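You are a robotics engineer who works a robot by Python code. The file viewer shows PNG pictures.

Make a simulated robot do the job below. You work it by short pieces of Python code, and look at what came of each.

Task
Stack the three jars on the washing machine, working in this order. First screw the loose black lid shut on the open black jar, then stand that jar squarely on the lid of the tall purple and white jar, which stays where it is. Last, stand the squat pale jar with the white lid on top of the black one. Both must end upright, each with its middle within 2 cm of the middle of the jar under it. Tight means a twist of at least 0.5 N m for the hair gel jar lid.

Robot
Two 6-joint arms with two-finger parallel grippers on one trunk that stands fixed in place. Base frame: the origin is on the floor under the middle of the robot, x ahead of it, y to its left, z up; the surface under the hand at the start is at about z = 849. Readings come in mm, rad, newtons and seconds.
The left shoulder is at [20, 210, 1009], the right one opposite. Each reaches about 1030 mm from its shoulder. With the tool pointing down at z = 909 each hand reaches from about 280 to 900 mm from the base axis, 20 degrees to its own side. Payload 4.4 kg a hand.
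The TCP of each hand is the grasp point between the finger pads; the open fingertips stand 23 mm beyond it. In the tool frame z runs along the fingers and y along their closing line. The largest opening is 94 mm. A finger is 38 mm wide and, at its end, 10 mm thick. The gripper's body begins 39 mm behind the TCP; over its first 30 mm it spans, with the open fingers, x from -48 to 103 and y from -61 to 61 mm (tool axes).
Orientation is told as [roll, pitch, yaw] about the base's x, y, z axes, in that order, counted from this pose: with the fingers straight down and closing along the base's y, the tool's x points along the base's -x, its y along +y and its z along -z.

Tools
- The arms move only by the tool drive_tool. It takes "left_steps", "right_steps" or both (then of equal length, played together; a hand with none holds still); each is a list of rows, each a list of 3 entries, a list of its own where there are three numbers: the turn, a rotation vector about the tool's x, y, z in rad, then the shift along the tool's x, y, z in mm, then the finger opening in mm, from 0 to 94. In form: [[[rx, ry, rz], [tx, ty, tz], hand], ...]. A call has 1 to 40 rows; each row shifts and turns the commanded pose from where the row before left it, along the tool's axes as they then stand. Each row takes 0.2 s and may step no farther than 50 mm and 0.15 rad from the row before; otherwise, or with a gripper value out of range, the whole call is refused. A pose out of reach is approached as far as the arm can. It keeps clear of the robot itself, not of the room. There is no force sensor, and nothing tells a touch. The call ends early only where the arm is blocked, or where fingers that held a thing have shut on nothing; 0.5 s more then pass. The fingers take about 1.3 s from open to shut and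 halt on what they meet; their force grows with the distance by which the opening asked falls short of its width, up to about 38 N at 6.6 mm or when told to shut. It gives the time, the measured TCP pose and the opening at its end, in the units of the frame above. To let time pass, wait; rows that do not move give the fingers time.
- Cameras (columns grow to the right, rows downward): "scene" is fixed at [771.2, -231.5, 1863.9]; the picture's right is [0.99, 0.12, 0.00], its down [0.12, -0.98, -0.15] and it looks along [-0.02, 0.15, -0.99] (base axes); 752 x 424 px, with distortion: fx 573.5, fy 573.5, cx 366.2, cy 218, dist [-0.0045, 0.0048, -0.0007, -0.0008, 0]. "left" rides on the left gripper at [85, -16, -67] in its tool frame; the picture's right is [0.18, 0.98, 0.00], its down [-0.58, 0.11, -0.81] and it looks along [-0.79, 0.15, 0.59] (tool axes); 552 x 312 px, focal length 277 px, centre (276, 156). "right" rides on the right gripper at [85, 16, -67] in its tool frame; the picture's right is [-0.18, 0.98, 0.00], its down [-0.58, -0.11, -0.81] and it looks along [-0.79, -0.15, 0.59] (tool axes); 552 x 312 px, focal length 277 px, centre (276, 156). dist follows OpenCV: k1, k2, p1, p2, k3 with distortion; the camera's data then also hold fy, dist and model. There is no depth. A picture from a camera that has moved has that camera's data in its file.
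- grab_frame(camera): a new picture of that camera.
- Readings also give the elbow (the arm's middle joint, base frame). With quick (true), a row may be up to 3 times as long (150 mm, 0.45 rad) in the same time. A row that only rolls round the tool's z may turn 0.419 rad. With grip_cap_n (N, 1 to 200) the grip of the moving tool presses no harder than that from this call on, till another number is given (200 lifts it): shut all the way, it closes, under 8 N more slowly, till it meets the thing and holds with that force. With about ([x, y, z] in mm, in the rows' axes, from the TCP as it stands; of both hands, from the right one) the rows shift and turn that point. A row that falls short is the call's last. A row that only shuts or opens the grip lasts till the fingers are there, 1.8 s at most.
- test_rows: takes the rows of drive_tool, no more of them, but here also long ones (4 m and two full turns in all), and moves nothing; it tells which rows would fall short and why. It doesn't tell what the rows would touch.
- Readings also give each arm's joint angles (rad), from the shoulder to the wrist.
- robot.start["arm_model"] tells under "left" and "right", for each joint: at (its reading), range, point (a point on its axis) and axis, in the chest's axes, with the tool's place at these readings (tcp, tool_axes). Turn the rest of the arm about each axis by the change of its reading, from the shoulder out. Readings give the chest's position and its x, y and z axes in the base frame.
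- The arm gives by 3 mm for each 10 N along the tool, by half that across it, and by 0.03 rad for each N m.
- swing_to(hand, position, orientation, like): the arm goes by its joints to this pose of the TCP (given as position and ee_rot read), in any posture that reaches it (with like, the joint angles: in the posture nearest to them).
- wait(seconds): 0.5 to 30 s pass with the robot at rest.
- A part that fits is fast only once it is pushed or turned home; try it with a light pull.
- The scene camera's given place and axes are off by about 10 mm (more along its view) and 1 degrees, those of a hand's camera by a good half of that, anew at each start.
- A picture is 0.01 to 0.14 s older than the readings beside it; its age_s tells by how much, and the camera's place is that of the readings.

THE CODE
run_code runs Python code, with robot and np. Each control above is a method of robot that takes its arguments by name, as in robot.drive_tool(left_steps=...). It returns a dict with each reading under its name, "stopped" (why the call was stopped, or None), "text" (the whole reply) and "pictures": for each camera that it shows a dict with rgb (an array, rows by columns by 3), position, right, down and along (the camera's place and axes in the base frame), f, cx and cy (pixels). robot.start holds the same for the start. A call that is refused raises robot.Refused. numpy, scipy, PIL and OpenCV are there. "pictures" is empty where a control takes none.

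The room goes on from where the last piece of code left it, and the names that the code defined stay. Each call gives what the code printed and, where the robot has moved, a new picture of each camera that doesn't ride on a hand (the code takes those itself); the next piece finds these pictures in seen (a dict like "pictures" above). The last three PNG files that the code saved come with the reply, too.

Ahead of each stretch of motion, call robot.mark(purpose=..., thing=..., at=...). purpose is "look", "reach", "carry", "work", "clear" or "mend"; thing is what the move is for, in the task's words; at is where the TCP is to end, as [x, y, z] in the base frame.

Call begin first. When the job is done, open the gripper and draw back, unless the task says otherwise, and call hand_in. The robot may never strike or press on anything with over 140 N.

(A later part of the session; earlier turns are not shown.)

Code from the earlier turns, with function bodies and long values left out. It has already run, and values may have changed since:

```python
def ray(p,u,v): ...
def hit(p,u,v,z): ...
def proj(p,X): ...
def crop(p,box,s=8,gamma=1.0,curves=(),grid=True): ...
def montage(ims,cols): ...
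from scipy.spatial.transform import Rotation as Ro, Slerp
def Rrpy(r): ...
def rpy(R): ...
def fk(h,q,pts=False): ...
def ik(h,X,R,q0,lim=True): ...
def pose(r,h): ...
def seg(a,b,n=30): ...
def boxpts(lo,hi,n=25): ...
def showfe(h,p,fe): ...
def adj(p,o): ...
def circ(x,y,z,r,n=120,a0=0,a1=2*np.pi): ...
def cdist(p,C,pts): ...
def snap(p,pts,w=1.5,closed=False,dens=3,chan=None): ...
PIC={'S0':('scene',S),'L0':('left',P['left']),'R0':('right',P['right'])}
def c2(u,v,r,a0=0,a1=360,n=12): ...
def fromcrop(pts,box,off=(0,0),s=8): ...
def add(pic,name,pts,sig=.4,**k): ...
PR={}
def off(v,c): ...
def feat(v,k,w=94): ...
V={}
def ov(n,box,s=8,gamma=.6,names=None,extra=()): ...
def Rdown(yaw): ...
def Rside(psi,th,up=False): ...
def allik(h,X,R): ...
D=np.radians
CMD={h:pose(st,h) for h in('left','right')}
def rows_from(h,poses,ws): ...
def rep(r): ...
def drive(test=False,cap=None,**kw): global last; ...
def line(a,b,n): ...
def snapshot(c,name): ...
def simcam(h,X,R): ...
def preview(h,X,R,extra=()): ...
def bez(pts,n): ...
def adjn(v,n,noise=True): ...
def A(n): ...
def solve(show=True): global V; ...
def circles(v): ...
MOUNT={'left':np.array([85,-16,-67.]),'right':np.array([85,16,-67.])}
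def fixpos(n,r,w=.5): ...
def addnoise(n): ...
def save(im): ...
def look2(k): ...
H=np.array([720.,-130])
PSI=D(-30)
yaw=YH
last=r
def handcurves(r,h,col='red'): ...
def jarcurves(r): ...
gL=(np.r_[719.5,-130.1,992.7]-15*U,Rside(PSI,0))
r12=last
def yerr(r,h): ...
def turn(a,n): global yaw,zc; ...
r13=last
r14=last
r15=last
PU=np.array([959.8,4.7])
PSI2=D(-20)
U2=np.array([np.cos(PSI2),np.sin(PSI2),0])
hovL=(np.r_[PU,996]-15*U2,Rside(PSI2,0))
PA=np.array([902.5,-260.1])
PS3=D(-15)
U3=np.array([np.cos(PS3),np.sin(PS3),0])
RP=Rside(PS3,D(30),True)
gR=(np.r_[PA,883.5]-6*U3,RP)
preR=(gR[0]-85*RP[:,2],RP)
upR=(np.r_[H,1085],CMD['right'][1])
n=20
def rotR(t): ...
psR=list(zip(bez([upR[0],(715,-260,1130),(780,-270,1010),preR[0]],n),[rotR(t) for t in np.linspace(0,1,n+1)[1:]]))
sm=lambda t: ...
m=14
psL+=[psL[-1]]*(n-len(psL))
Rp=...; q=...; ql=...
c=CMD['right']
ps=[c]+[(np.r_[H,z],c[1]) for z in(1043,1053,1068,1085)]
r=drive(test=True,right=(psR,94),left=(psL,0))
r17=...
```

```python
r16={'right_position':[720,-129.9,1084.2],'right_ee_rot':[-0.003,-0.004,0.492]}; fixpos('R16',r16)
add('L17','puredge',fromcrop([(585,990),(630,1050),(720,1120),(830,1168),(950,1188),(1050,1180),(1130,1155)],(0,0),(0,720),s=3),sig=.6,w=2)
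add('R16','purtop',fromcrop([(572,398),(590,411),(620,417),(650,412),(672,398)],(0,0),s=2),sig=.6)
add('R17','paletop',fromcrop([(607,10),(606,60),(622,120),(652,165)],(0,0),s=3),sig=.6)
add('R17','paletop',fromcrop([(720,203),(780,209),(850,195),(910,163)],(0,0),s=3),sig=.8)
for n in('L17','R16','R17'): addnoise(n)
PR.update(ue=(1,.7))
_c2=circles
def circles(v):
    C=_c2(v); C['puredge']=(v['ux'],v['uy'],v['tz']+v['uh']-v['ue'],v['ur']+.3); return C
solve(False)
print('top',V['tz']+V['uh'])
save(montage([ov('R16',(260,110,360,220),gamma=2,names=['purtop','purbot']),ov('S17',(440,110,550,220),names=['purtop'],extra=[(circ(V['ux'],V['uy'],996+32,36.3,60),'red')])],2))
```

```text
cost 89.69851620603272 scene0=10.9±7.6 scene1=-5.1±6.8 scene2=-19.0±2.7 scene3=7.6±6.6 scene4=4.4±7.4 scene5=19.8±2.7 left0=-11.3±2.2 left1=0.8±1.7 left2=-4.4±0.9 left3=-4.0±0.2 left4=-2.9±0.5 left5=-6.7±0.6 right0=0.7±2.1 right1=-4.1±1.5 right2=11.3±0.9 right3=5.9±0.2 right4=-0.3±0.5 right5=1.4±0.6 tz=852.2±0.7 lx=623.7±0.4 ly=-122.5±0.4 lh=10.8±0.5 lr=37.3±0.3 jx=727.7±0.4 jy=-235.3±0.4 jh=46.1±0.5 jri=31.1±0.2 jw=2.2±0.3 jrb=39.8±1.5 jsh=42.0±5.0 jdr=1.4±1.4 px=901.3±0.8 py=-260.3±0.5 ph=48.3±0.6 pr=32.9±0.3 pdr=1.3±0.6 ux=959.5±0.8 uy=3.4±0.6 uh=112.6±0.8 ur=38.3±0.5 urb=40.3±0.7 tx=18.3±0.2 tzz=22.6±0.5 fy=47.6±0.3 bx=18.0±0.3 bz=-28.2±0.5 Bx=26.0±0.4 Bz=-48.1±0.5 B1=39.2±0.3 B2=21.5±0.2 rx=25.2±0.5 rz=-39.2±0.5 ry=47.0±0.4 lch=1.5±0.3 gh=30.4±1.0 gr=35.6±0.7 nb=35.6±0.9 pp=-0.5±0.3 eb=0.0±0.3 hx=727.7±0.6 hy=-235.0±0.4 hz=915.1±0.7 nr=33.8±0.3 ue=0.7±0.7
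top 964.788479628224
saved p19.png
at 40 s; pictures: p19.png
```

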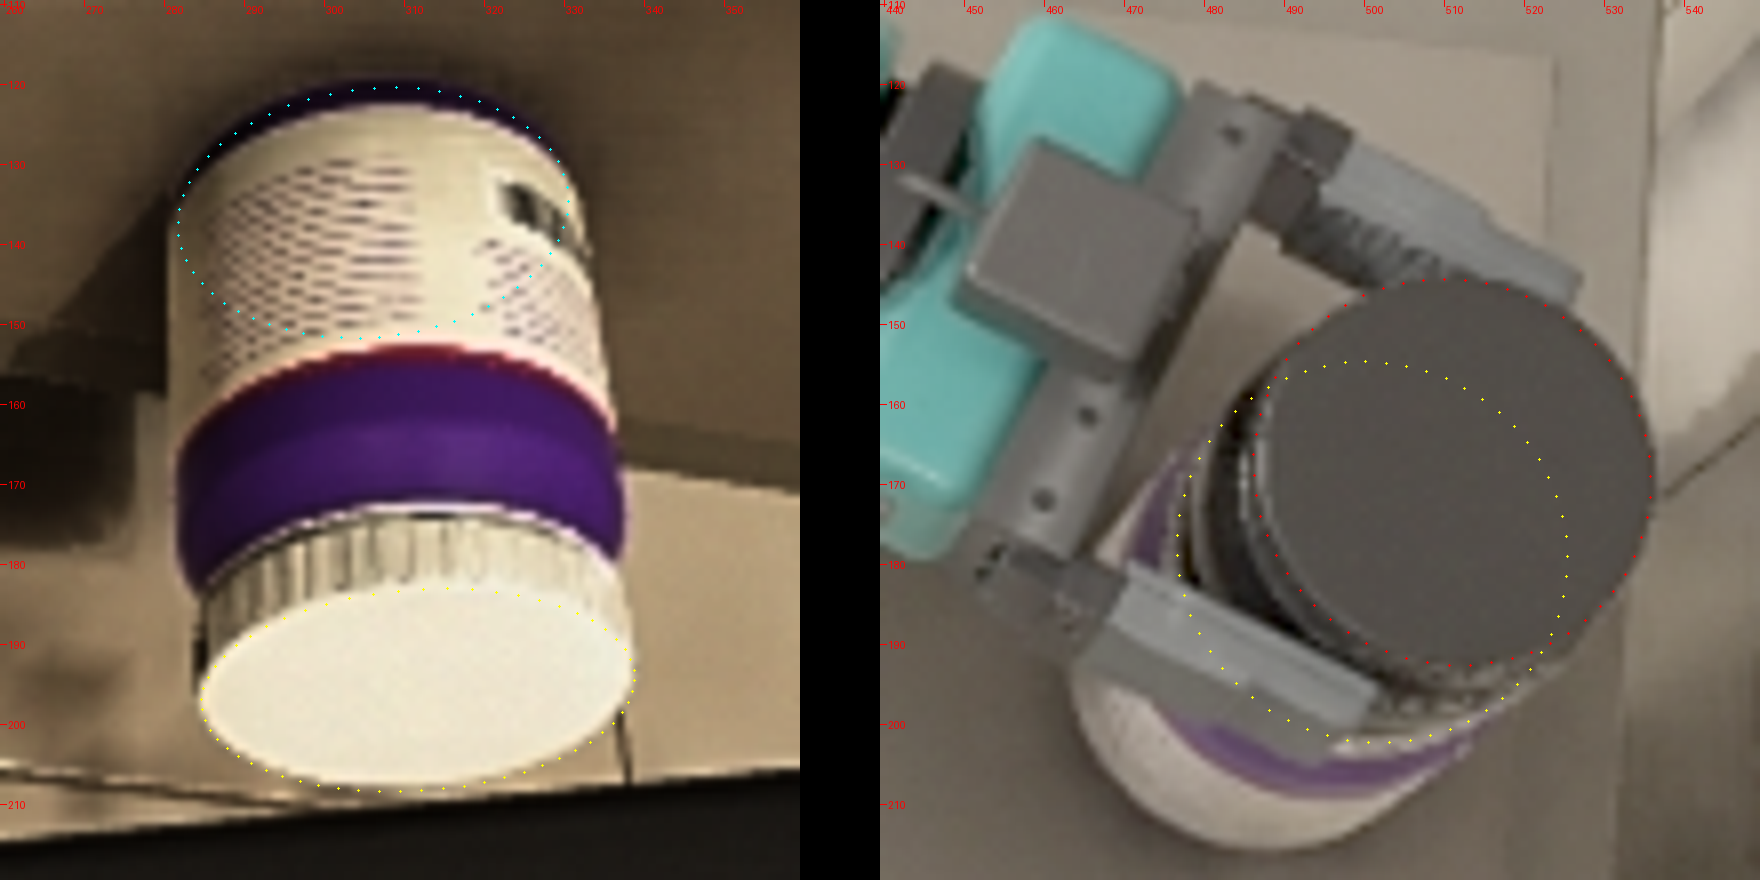

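```python
PU=np.array([959.6,3.7])
setL=(np.r_[PU,980.5]-15*U2,hovL[1])
ps=[(hovL[0]+(setL[0]-hovL[0])*t,setL[1]) for t in(.3,.6,.8,.92,1,1)]
drive(left=(ps,0)); r18=last
snapshot('left','L18')
for r,n in((r17,'L17'),(r18,'L18')):
    X,R=pose(r,'left'); p=PIC[n][1]; print(fk('left',r['left_joint angles'])[0],X,p.get('pos0',p['position'])-R@MOUNT['left'])
save(montage([crop(PIC[k][1],(100,0,500,240),s=3,gamma=.6) for k in('L17','L18')],1))
```

```text
t 41.5 stopped None
left [945.6   8.7 984.4] [-3.081, -1.568, 2.729] w 77.6 q [-0.25, 1.204, 0.0, 1.073, -0.15, -0.597, -0.215] err [ 0.095 -0.13   3.9  ] [-0.001 -0.003 -0.003]
right [ 827.6 -238.   925.4] [-0.006, 1.046, 2.878] w 94.0 q [0.073, 0.878, 0.0, 1.679, -2.576, 0.635, -0.695] err [ 1.999  1.495 -0.6  ] [0.003 0.    0.003]
[944.997   9.11  994.407] [945.   10.1 996.1] [946.679   7.91  996.234]
[946.055   8.84  984.361] [945.6   8.7 984.4] [946.29    7.614 985.184]
saved p20.png
at 42 s; pictures: scene, p20.png
```

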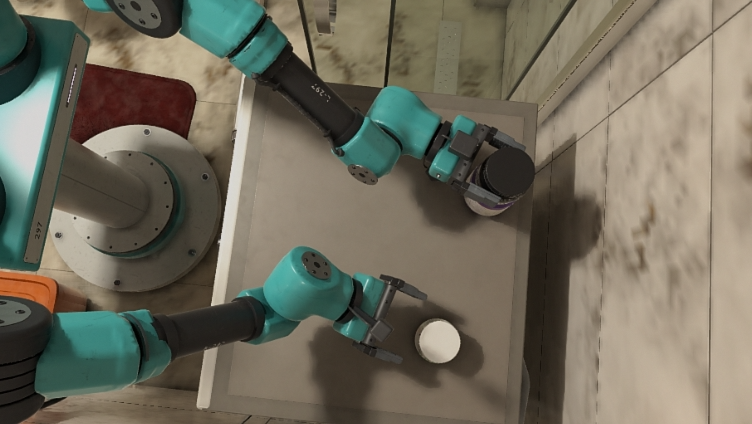

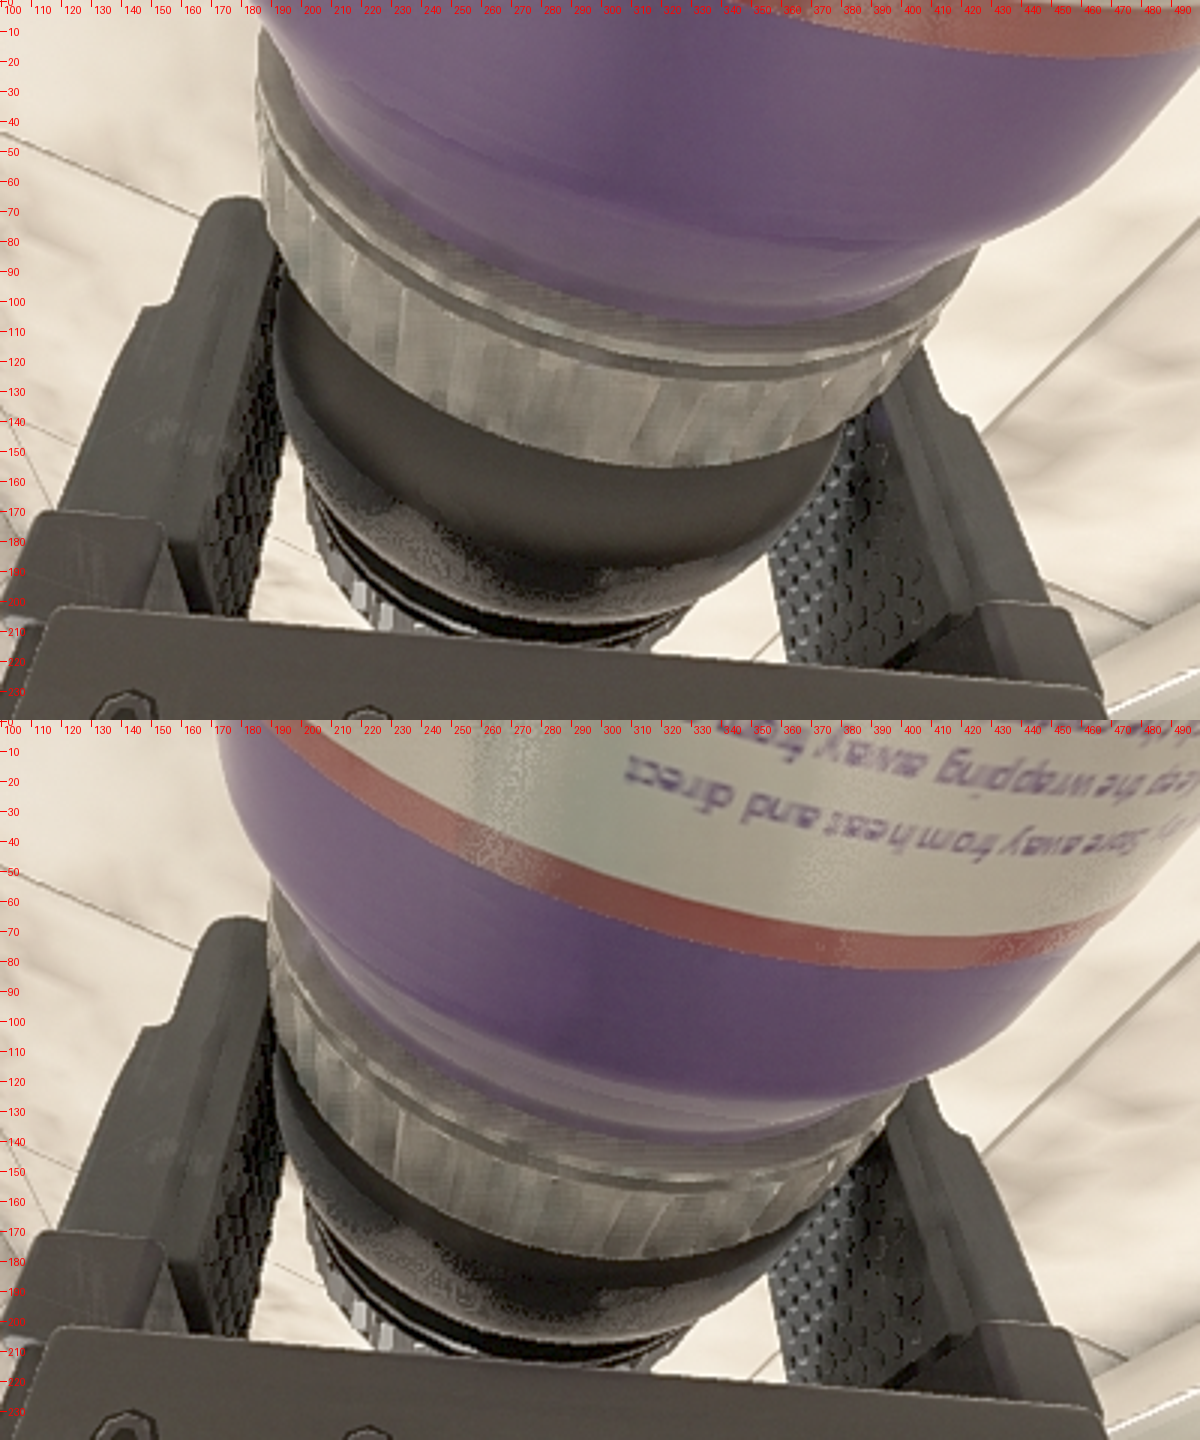

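```python
endL=np.array([665,85,1005.])
robot.mark(purpose='clear',thing='black jar',at=endL.tolist())
rel=(np.r_[setL[0][:2],984.],setL[1])
pts=bez([rel[0],rel[0]-15*U2,rel[0]-150*U2,endL,endL],12)
ps=[rel,rel]+[(p,rel[1]) for p in pts]
drive(left=(ps,[0]+[94]*13))
snapshot('scene','S19')
PA=np.array([901.2,-260.4]); gR=(np.r_[PA,883.5]-6*U3,RP)
robot.mark(purpose='reach',thing='squat pale jar',at=gR[0].tolist())
ps=[(preR[0]+(gR[0]-preR[0])*t,RP) for t in(.2,.45,.7,.88,1,1)]
drive(right=(ps,94)); r19=last
snapshot('right','R19'); fixpos('R19',r19)
save(montage([ov('R19',(80,0,480,240),s=3,gamma=1,names=['paletop','palebot']),ov('S19',(440,120,550,220),s=7,names=[],extra=[(circ(V['ux'],V['uy'],1016.5,36.3,60),'red')])],1))
```

```text
t 44.8 stopped None
left [ 664.7   85.4 1005.1] [-3.109, -1.568, 2.758] w 93.8 q [-0.269, 0.728, 0.0, 2.166, -0.068, -1.208, -0.312] err [-0.3  0.4  0.1] [-0.001 -0.003 -0.002]
right [ 827.6 -237.9  925.3] [-0.006, 1.046, 2.878] w 94.0 q [0.073, 0.878, 0.0, 1.679, -2.576, 0.635, -0.695] err [ 1.999  1.595 -0.7  ] [0.003 0.    0.003]
t 46.2 stopped None
left [ 664.9   85.1 1005.1] [-3.065, -1.569, 2.713] w 93.8 q [-0.269, 0.728, 0.0, 2.166, -0.07, -1.21, -0.312] err [-0.1  0.1  0.1] [-0.001 -0.002 -0.003]
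right [ 896.9 -258.6  882.9] [-0.006, 1.046, 2.876] w 94.0 q [0.108, 1.045, 0.0, 1.396, -2.534, 0.527, -0.778] err [ 1.496  0.247 -0.6  ] [0.003 0.    0.001]
saved p21.png
at 46 s; pictures: scene, p21.png
```

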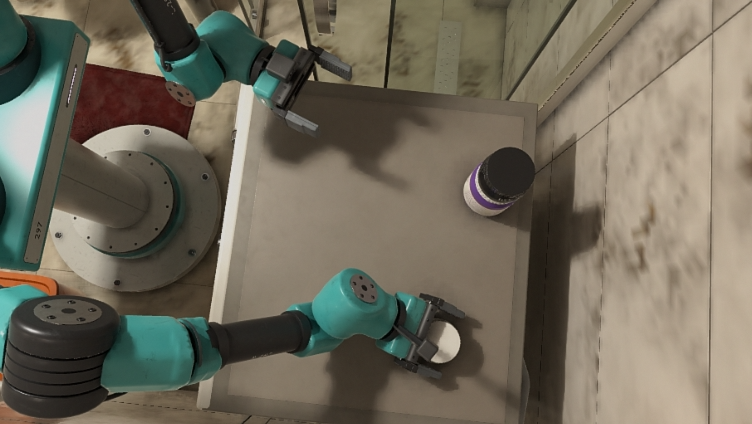

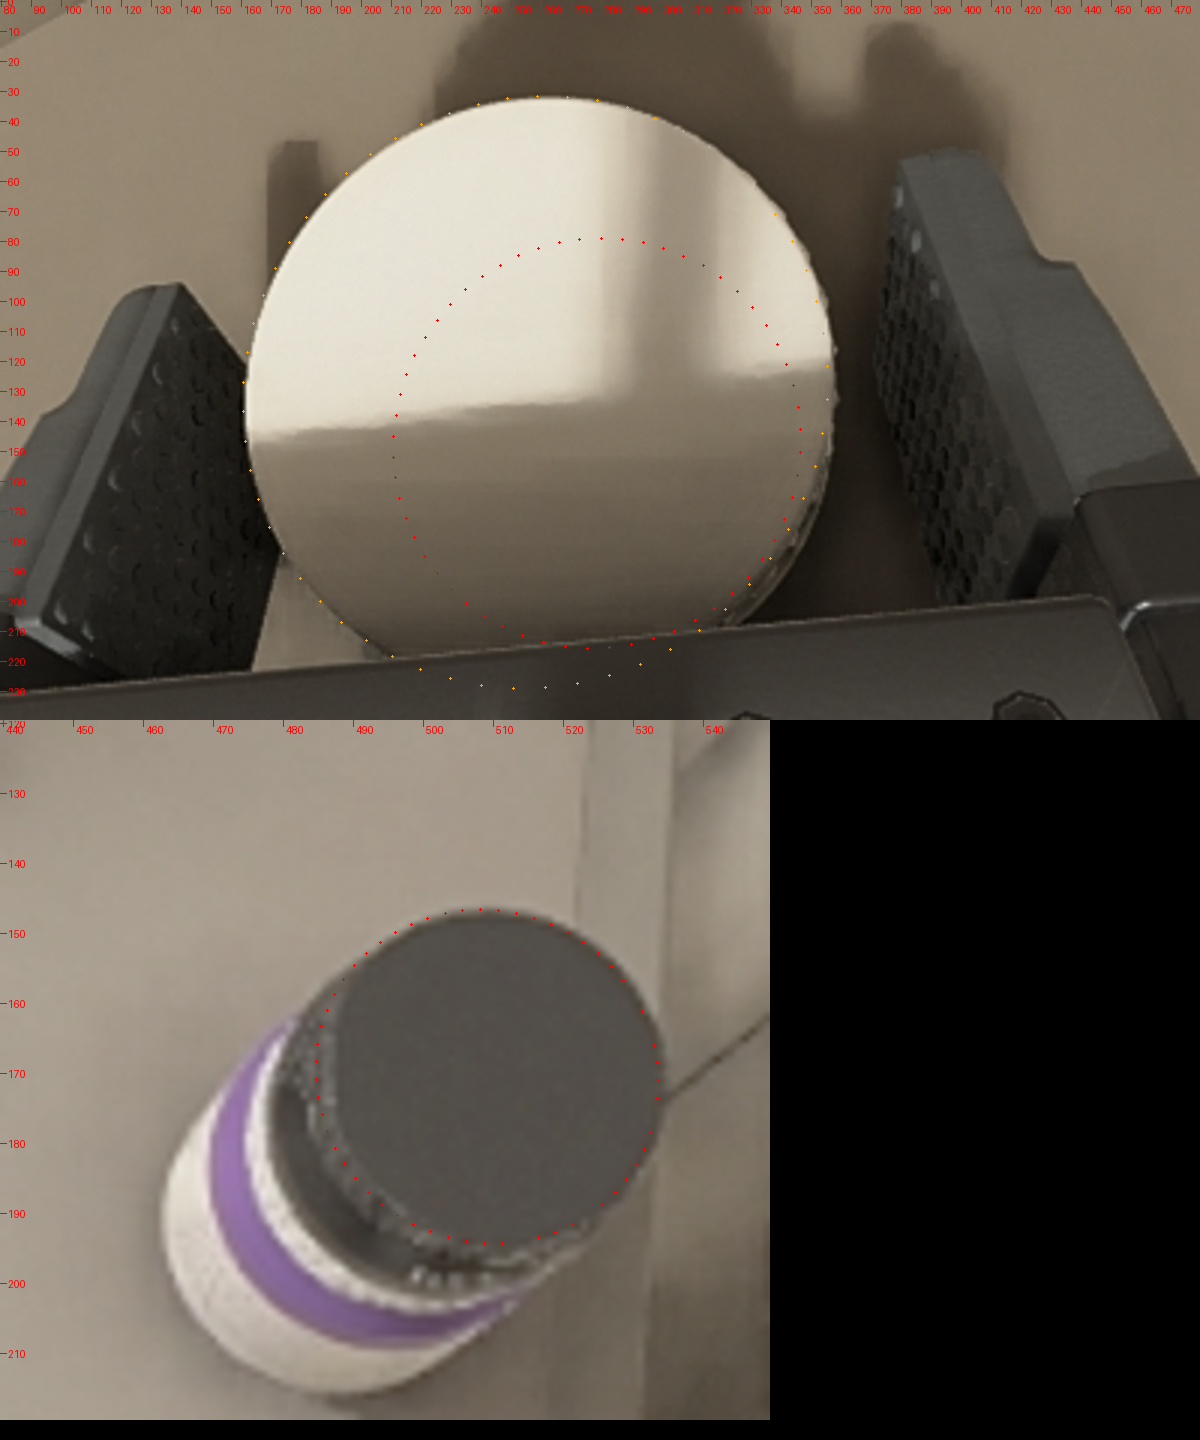

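```python
drive(right=([gR],0)); r20=last
snapshot('right','R20')
BK=np.array([960.5,3.4]); PS4=D(-3); U4=np.array([np.cos(PS4),np.sin(PS4),0]); RT=Rside(PS4,D(30),True)
hovR=(np.r_[BK,1063]-5.5*U4,RT)
n=16
pts=bez([gR[0],gR[0]+[0,0,30],gR[0]+[0,5,220],hovR[0]+[-15,-90,60],hovR[0]+[0,0,45],hovR[0]+[0,0,12],hovR[0]],n)
ps=[(p,Rside(PS3+(PS4-PS3)*sm(t),D(30),True)) for p,t in zip(pts,np.linspace(0,1,n+1)[1:])]
print(np.array(pts).round())
r=drive(test=True,right=(ps,0))
if 62<last['right_width']<78 and 'every row' in r['text']:
    robot.mark(purpose='carry',thing='squat pale jar onto the black jar',at=(hovR[0]-[0,0,12.5]).tolist())
    drive(right=(ps,0)); r21=last
    snapshot('right','R21'); snapshot('left','L21'); snapshot('scene','S21'); fixpos('R21',r21)
    save(montage([crop(PIC['R20'][1],(80,0,480,240),s=2),crop(PIC['R21'][1],(80,0,480,240),s=2),crop(PIC['L21'][1],(140,0,400,150),s=3),ov('S21',(430,110,590,220),s=5,gamma=1,names=[],extra=[(circ(*BK,1063+17,33,60),'red')])],2))
```

```text
t 47.4 stopped None
left [ 664.9   85.2 1005. ] [-3.071, -1.567, 2.717] w 93.8 q [-0.269, 0.728, 0.0, 2.166, -0.07, -1.21, -0.312] err [-0.1  0.2  0. ] [-0.002 -0.003 -0.005]
right [ 896.9 -258.7  882.8] [-0.006, 1.046, 2.876] w 70.7 q [0.11, 1.045, 0.0, 1.396, -2.536, 0.527, -0.778] err [ 1.496  0.147 -0.7  ] [0.003 0.    0.001]
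[[ 896. -258.  903.]
 [ 897. -253.  932.]
 [ 899. -242.  966.]
 [ 904. -225.  999.]
 [ 909. -202. 1029.]
 [ 916. -174. 1054.]
 [ 923. -144. 1073.]
 [ 930. -114. 1086.]
 [ 937.  -84. 1093.]
 [ 942.  -57. 1096.]
 [ 947.  -35. 1094.]
 [ 951.  -18. 1089.]
 [ 953.   -6. 1083.]
 [ 954.    1. 1075.]
 [ 955.    3. 1069.]
 [ 955.    4. 1063.]]
every row is in reach
t 51.1 stopped None
left [ 665.    85.2 1005. ] [-3.061, -1.567, 2.708] w 93.8 q [-0.269, 0.728, 0.0, 2.166, -0.07, -1.21, -0.312] err [0.  0.2 0. ] [-0.002 -0.003 -0.004]
right [ 955.3    4.  1061.7] [-0.006, 1.048, 3.087] w 70.7 q [-0.321, 1.168, 0.0, 0.927, -1.538, 0.49, -1.724] err [ 0.292  0.312 -1.3  ] [ 0.003 -0.001  0.003]
saved p22.png
at 51 s; pictures: scene, p22.png
```

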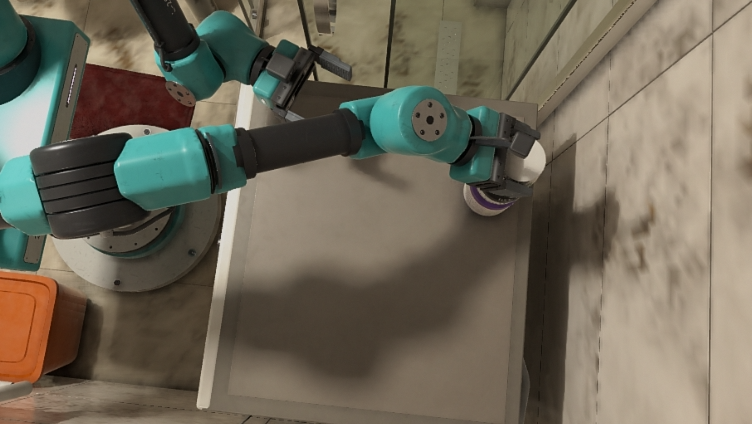

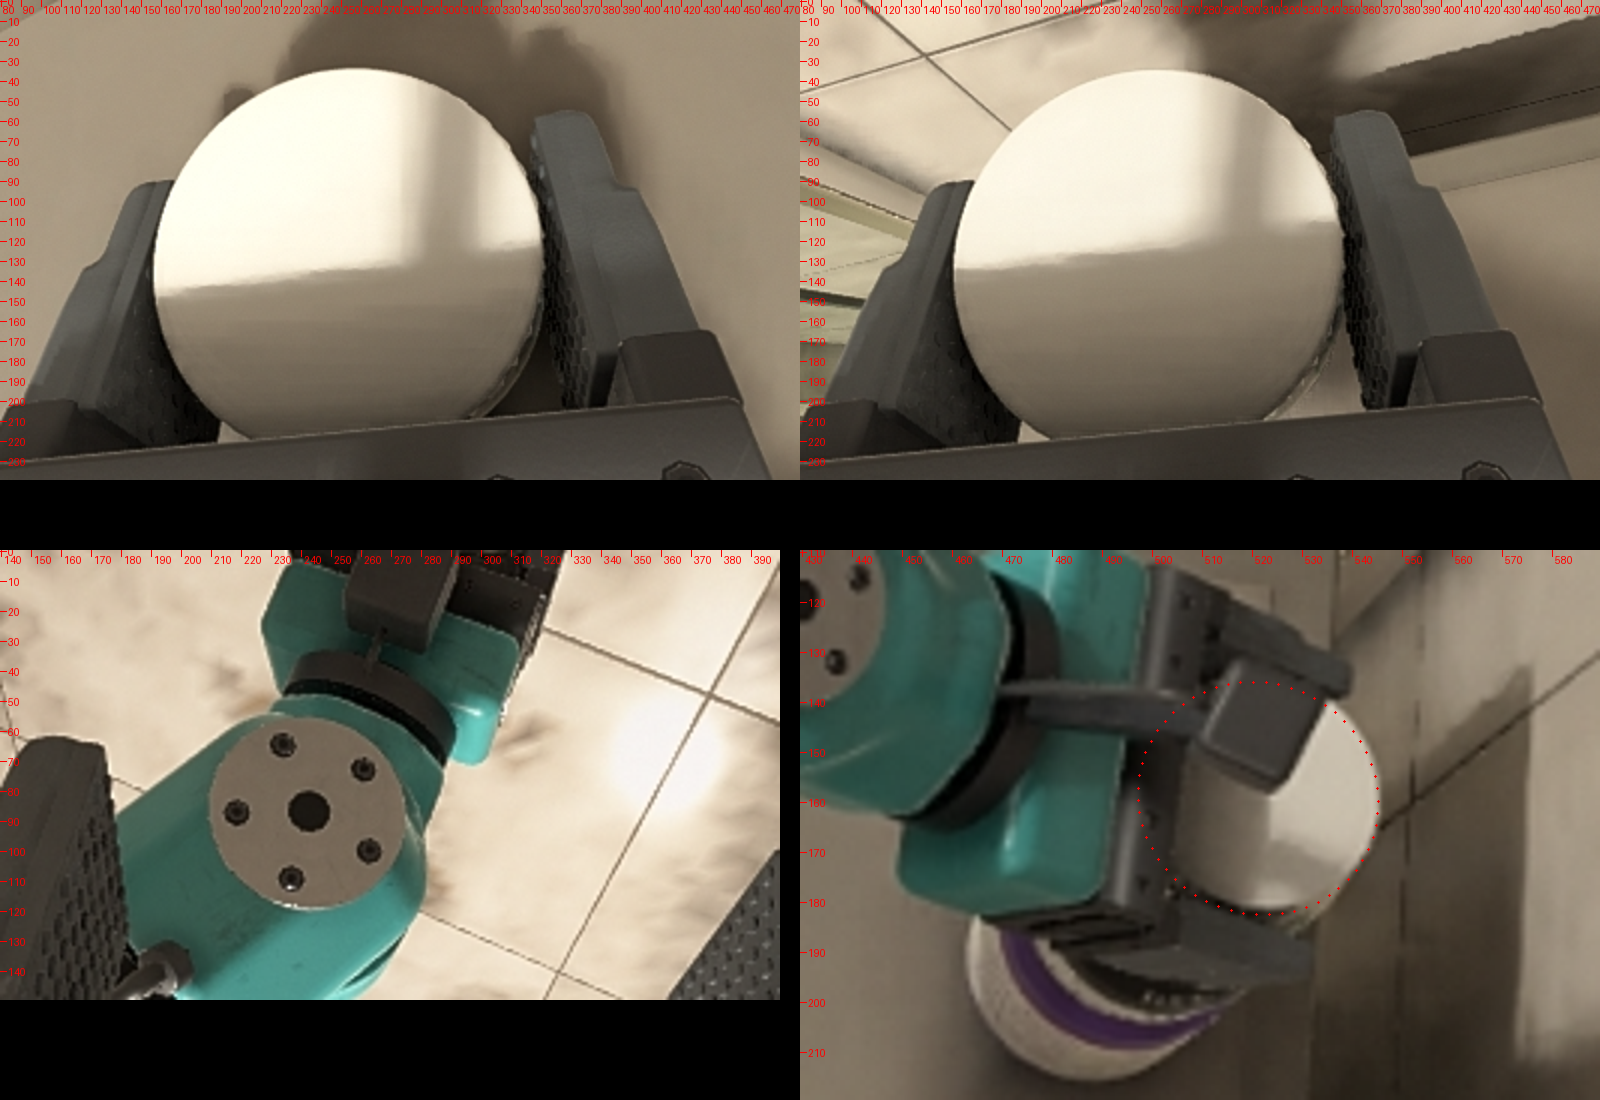

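```python
setR=(np.r_[hovR[0][:2]+[0,-.5],1049.],RT)
ps=[(hovR[0]+(setR[0]-hovR[0])*t,RT) for t in(.3,.6,.8,.92,1,1)]
drive(right=(ps,0)); r22=last
snapshot('right','R22')
for r,n in((r20,'R20'),(r21,'R21'),(r22,'R22')):
    X,R=pose(r,'right'); p=PIC[n][1]; print(fk('right',r['right_joint angles'])[0],X,p.get('pos0',p['position'])-R@MOUNT['right'])
save(montage([crop(PIC[k][1],(80,0,480,240),s=2) for k in('R21','R22')],2))
```

```text
t 52.3 stopped None
left [ 664.9   85.2 1005. ] [-3.066, -1.566, 2.714] w 93.8 q [-0.269, 0.728, 0.0, 2.166, -0.07, -1.21, -0.312] err [-0.1  0.2  0. ] [-0.002 -0.004 -0.003]
right [ 953.9    2.5 1048.9] [-0.006, 1.048, 3.087] w 70.7 q [-0.309, 1.171, 0.0, 0.951, -1.595, 0.482, -1.665] err [-1.108 -0.688 -0.1  ] [ 0.003 -0.001  0.003]
[ 895.981 -259.116  883.19 ] [ 896.9 -258.7  882.8] [ 896.78  -256.792  883.118]
[ 954.795    5.416 1062.421] [ 955.3    4.  1061.7] [ 955.997    4.23  1062.949]
[ 954.556    3.104 1049.47 ] [ 953.9    2.5 1048.9] [ 955.597    3.43  1048.849]
saved p23.png
at 52 s; pictures: scene, p23.png
```

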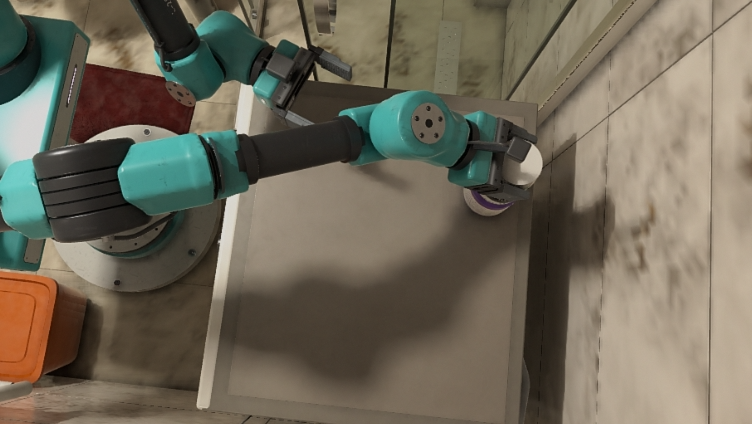

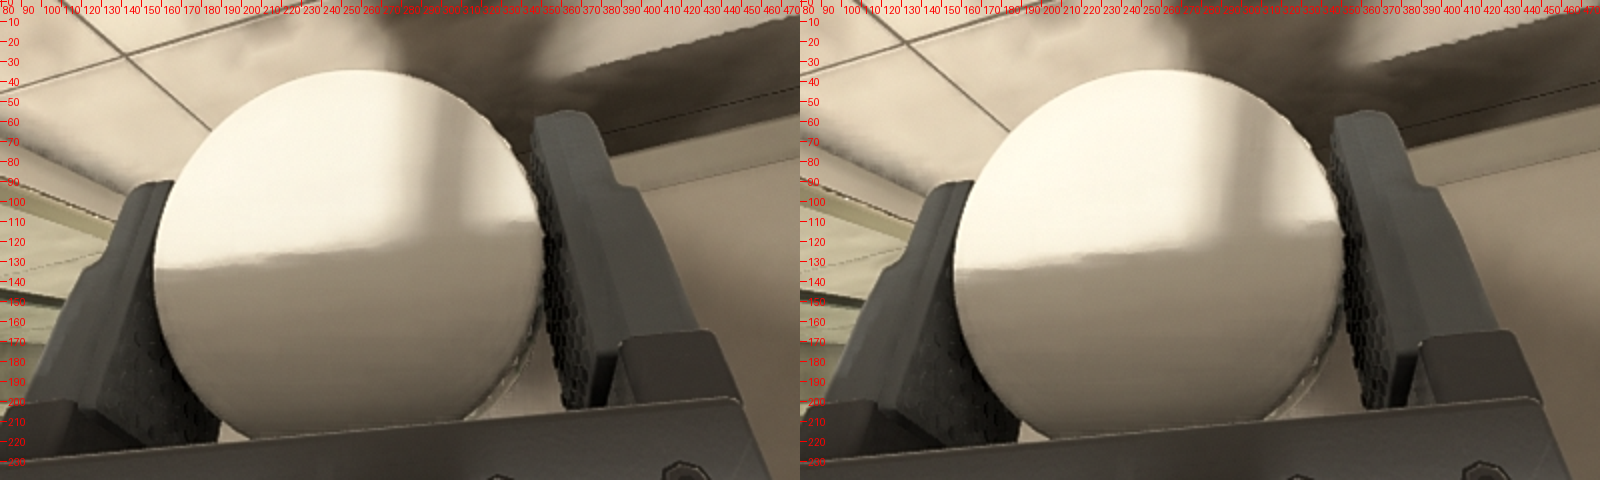

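```python
setR=(setR[0]-[0,0,2],RT)
drive(right=([(setR[0]+[0,0,1],RT),setR,setR],0)); r23=last
snapshot('right','R23')
X,R=pose(r23,'right'); print(fk('right',r23['right_joint angles'])[0],X,PIC['R23'][1]['position']-R@MOUNT['right'])
```

```text
t 53.0 stopped None
left [ 664.9   85.2 1005.1] [-3.07, -1.568, 2.716] w 93.8 q [-0.269, 0.728, 0.0, 2.166, -0.07, -1.21, -0.312] err [-0.1  0.2  0.1] [-0.001 -0.003 -0.005]
right [ 953.6    2.5 1048.9] [-0.007, 1.048, 3.088] w 70.7 q [-0.309, 1.169, 0.0, 0.953, -1.599, 0.48, -1.66] err [-1.408 -0.688  1.9  ] [ 0.003 -0.001  0.005]
[ 954.385    3.281 1050.677] [ 953.6    2.5 1048.9] [ 955.271    3.514 1048.757]
at 53 s; pictures: scene
```

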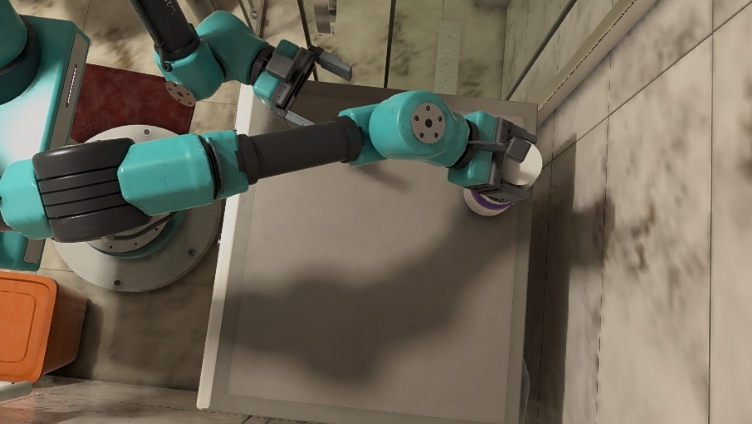

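```python
rel=(setR[0]+[0,0,2],RT); back=-RT[:,2]
endR=rel[0]+150*back+[0,-25,-10]
robot.mark(purpose='clear',thing='squat pale jar',at=endR.tolist())
pts=bez([rel[0],rel[0]+15*back,rel[0]+95*back,endR,endR],8)
ps=[rel,rel]+[(p,RT) for p in pts]
drive(right=(ps,[0]+[94]*9)); r24=last
snapshot('right','R24'); snapshot('scene','S24'); fixpos('R24',r24)
ex=[(circ(V['ux'],V['uy'],1066.5,33,60),'red'),(circ(V['ux'],V['uy'],1016.5,36.3,60),'lime')]
save(montage([ov('S24',(445,120,565,225),s=7,gamma=.8,names=['purbot'],extra=ex),crop(PIC['S24'][1],(445,120,565,225),s=7,gamma=.8)],2))
save(ov('R24',(0,0,552,240),s=2,gamma=.8,names=['purbot'],extra=ex))
```

```text
t 55.9 stopped None
left [ 664.9   85.2 1005. ] [-3.073, -1.568, 2.722] w 93.8 q [-0.269, 0.728, 0.0, 2.166, -0.07, -1.21, -0.312] err [-0.1  0.2  0. ] [-0.001 -0.003 -0.002]
right [ 825.4  -15.9 1112.6] [-0.007, 1.048, 3.088] w 93.6 q [-0.333, 0.794, 0.0, 1.56, -1.979, 0.552, -1.21] err [ 0.118 -0.886 -1.4  ] [ 0.003 -0.001  0.005]
saved p24.png
saved p25.png
at 56 s; pictures: scene, p24.png, p25.png
```

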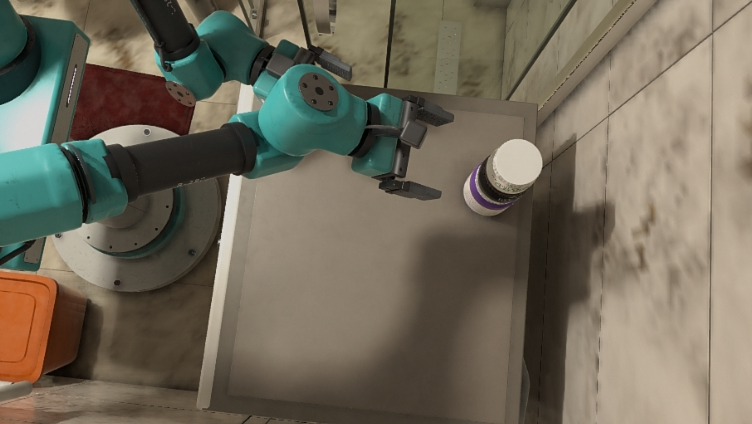

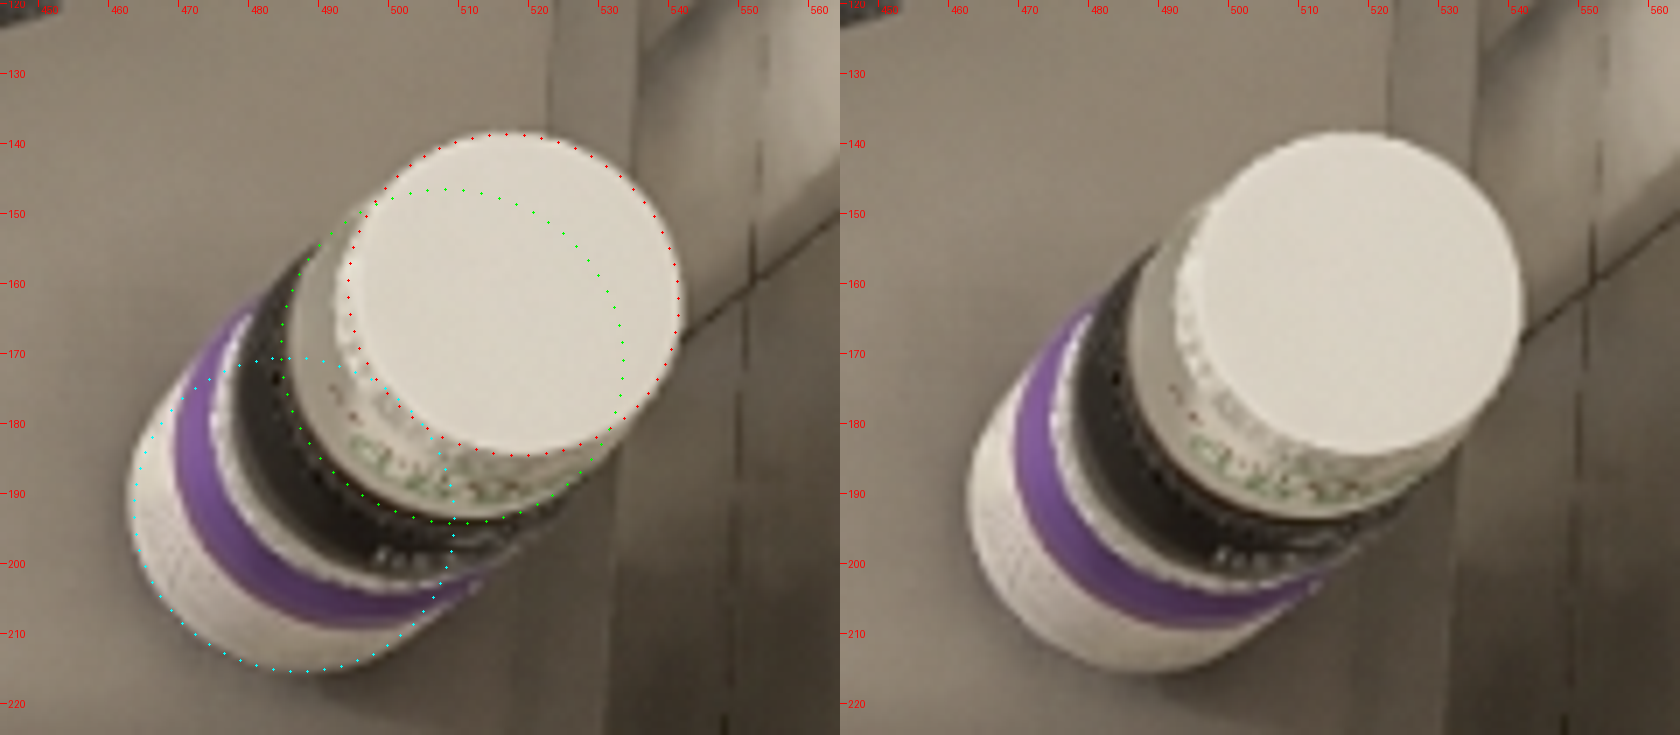

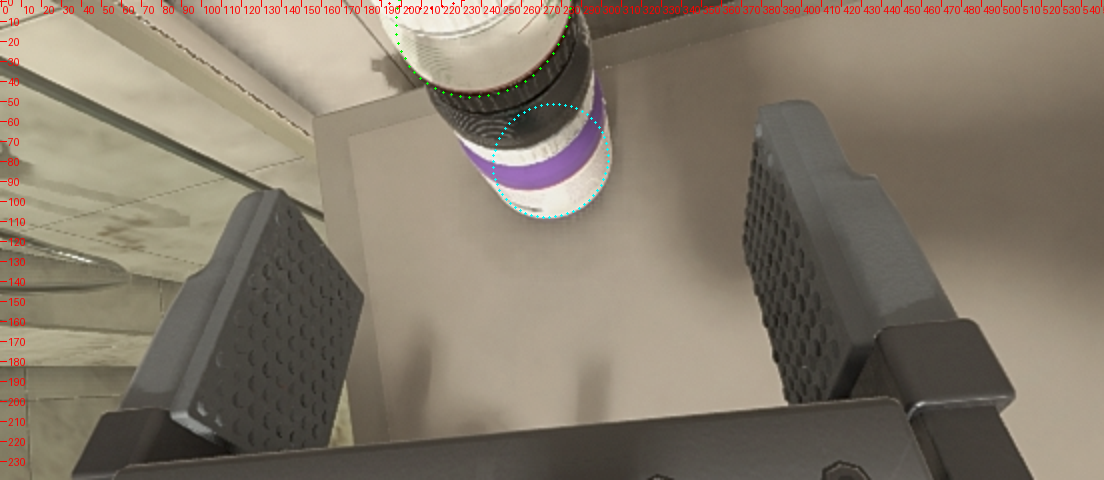

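Request:
hand_in()

```text
Handed in.
```

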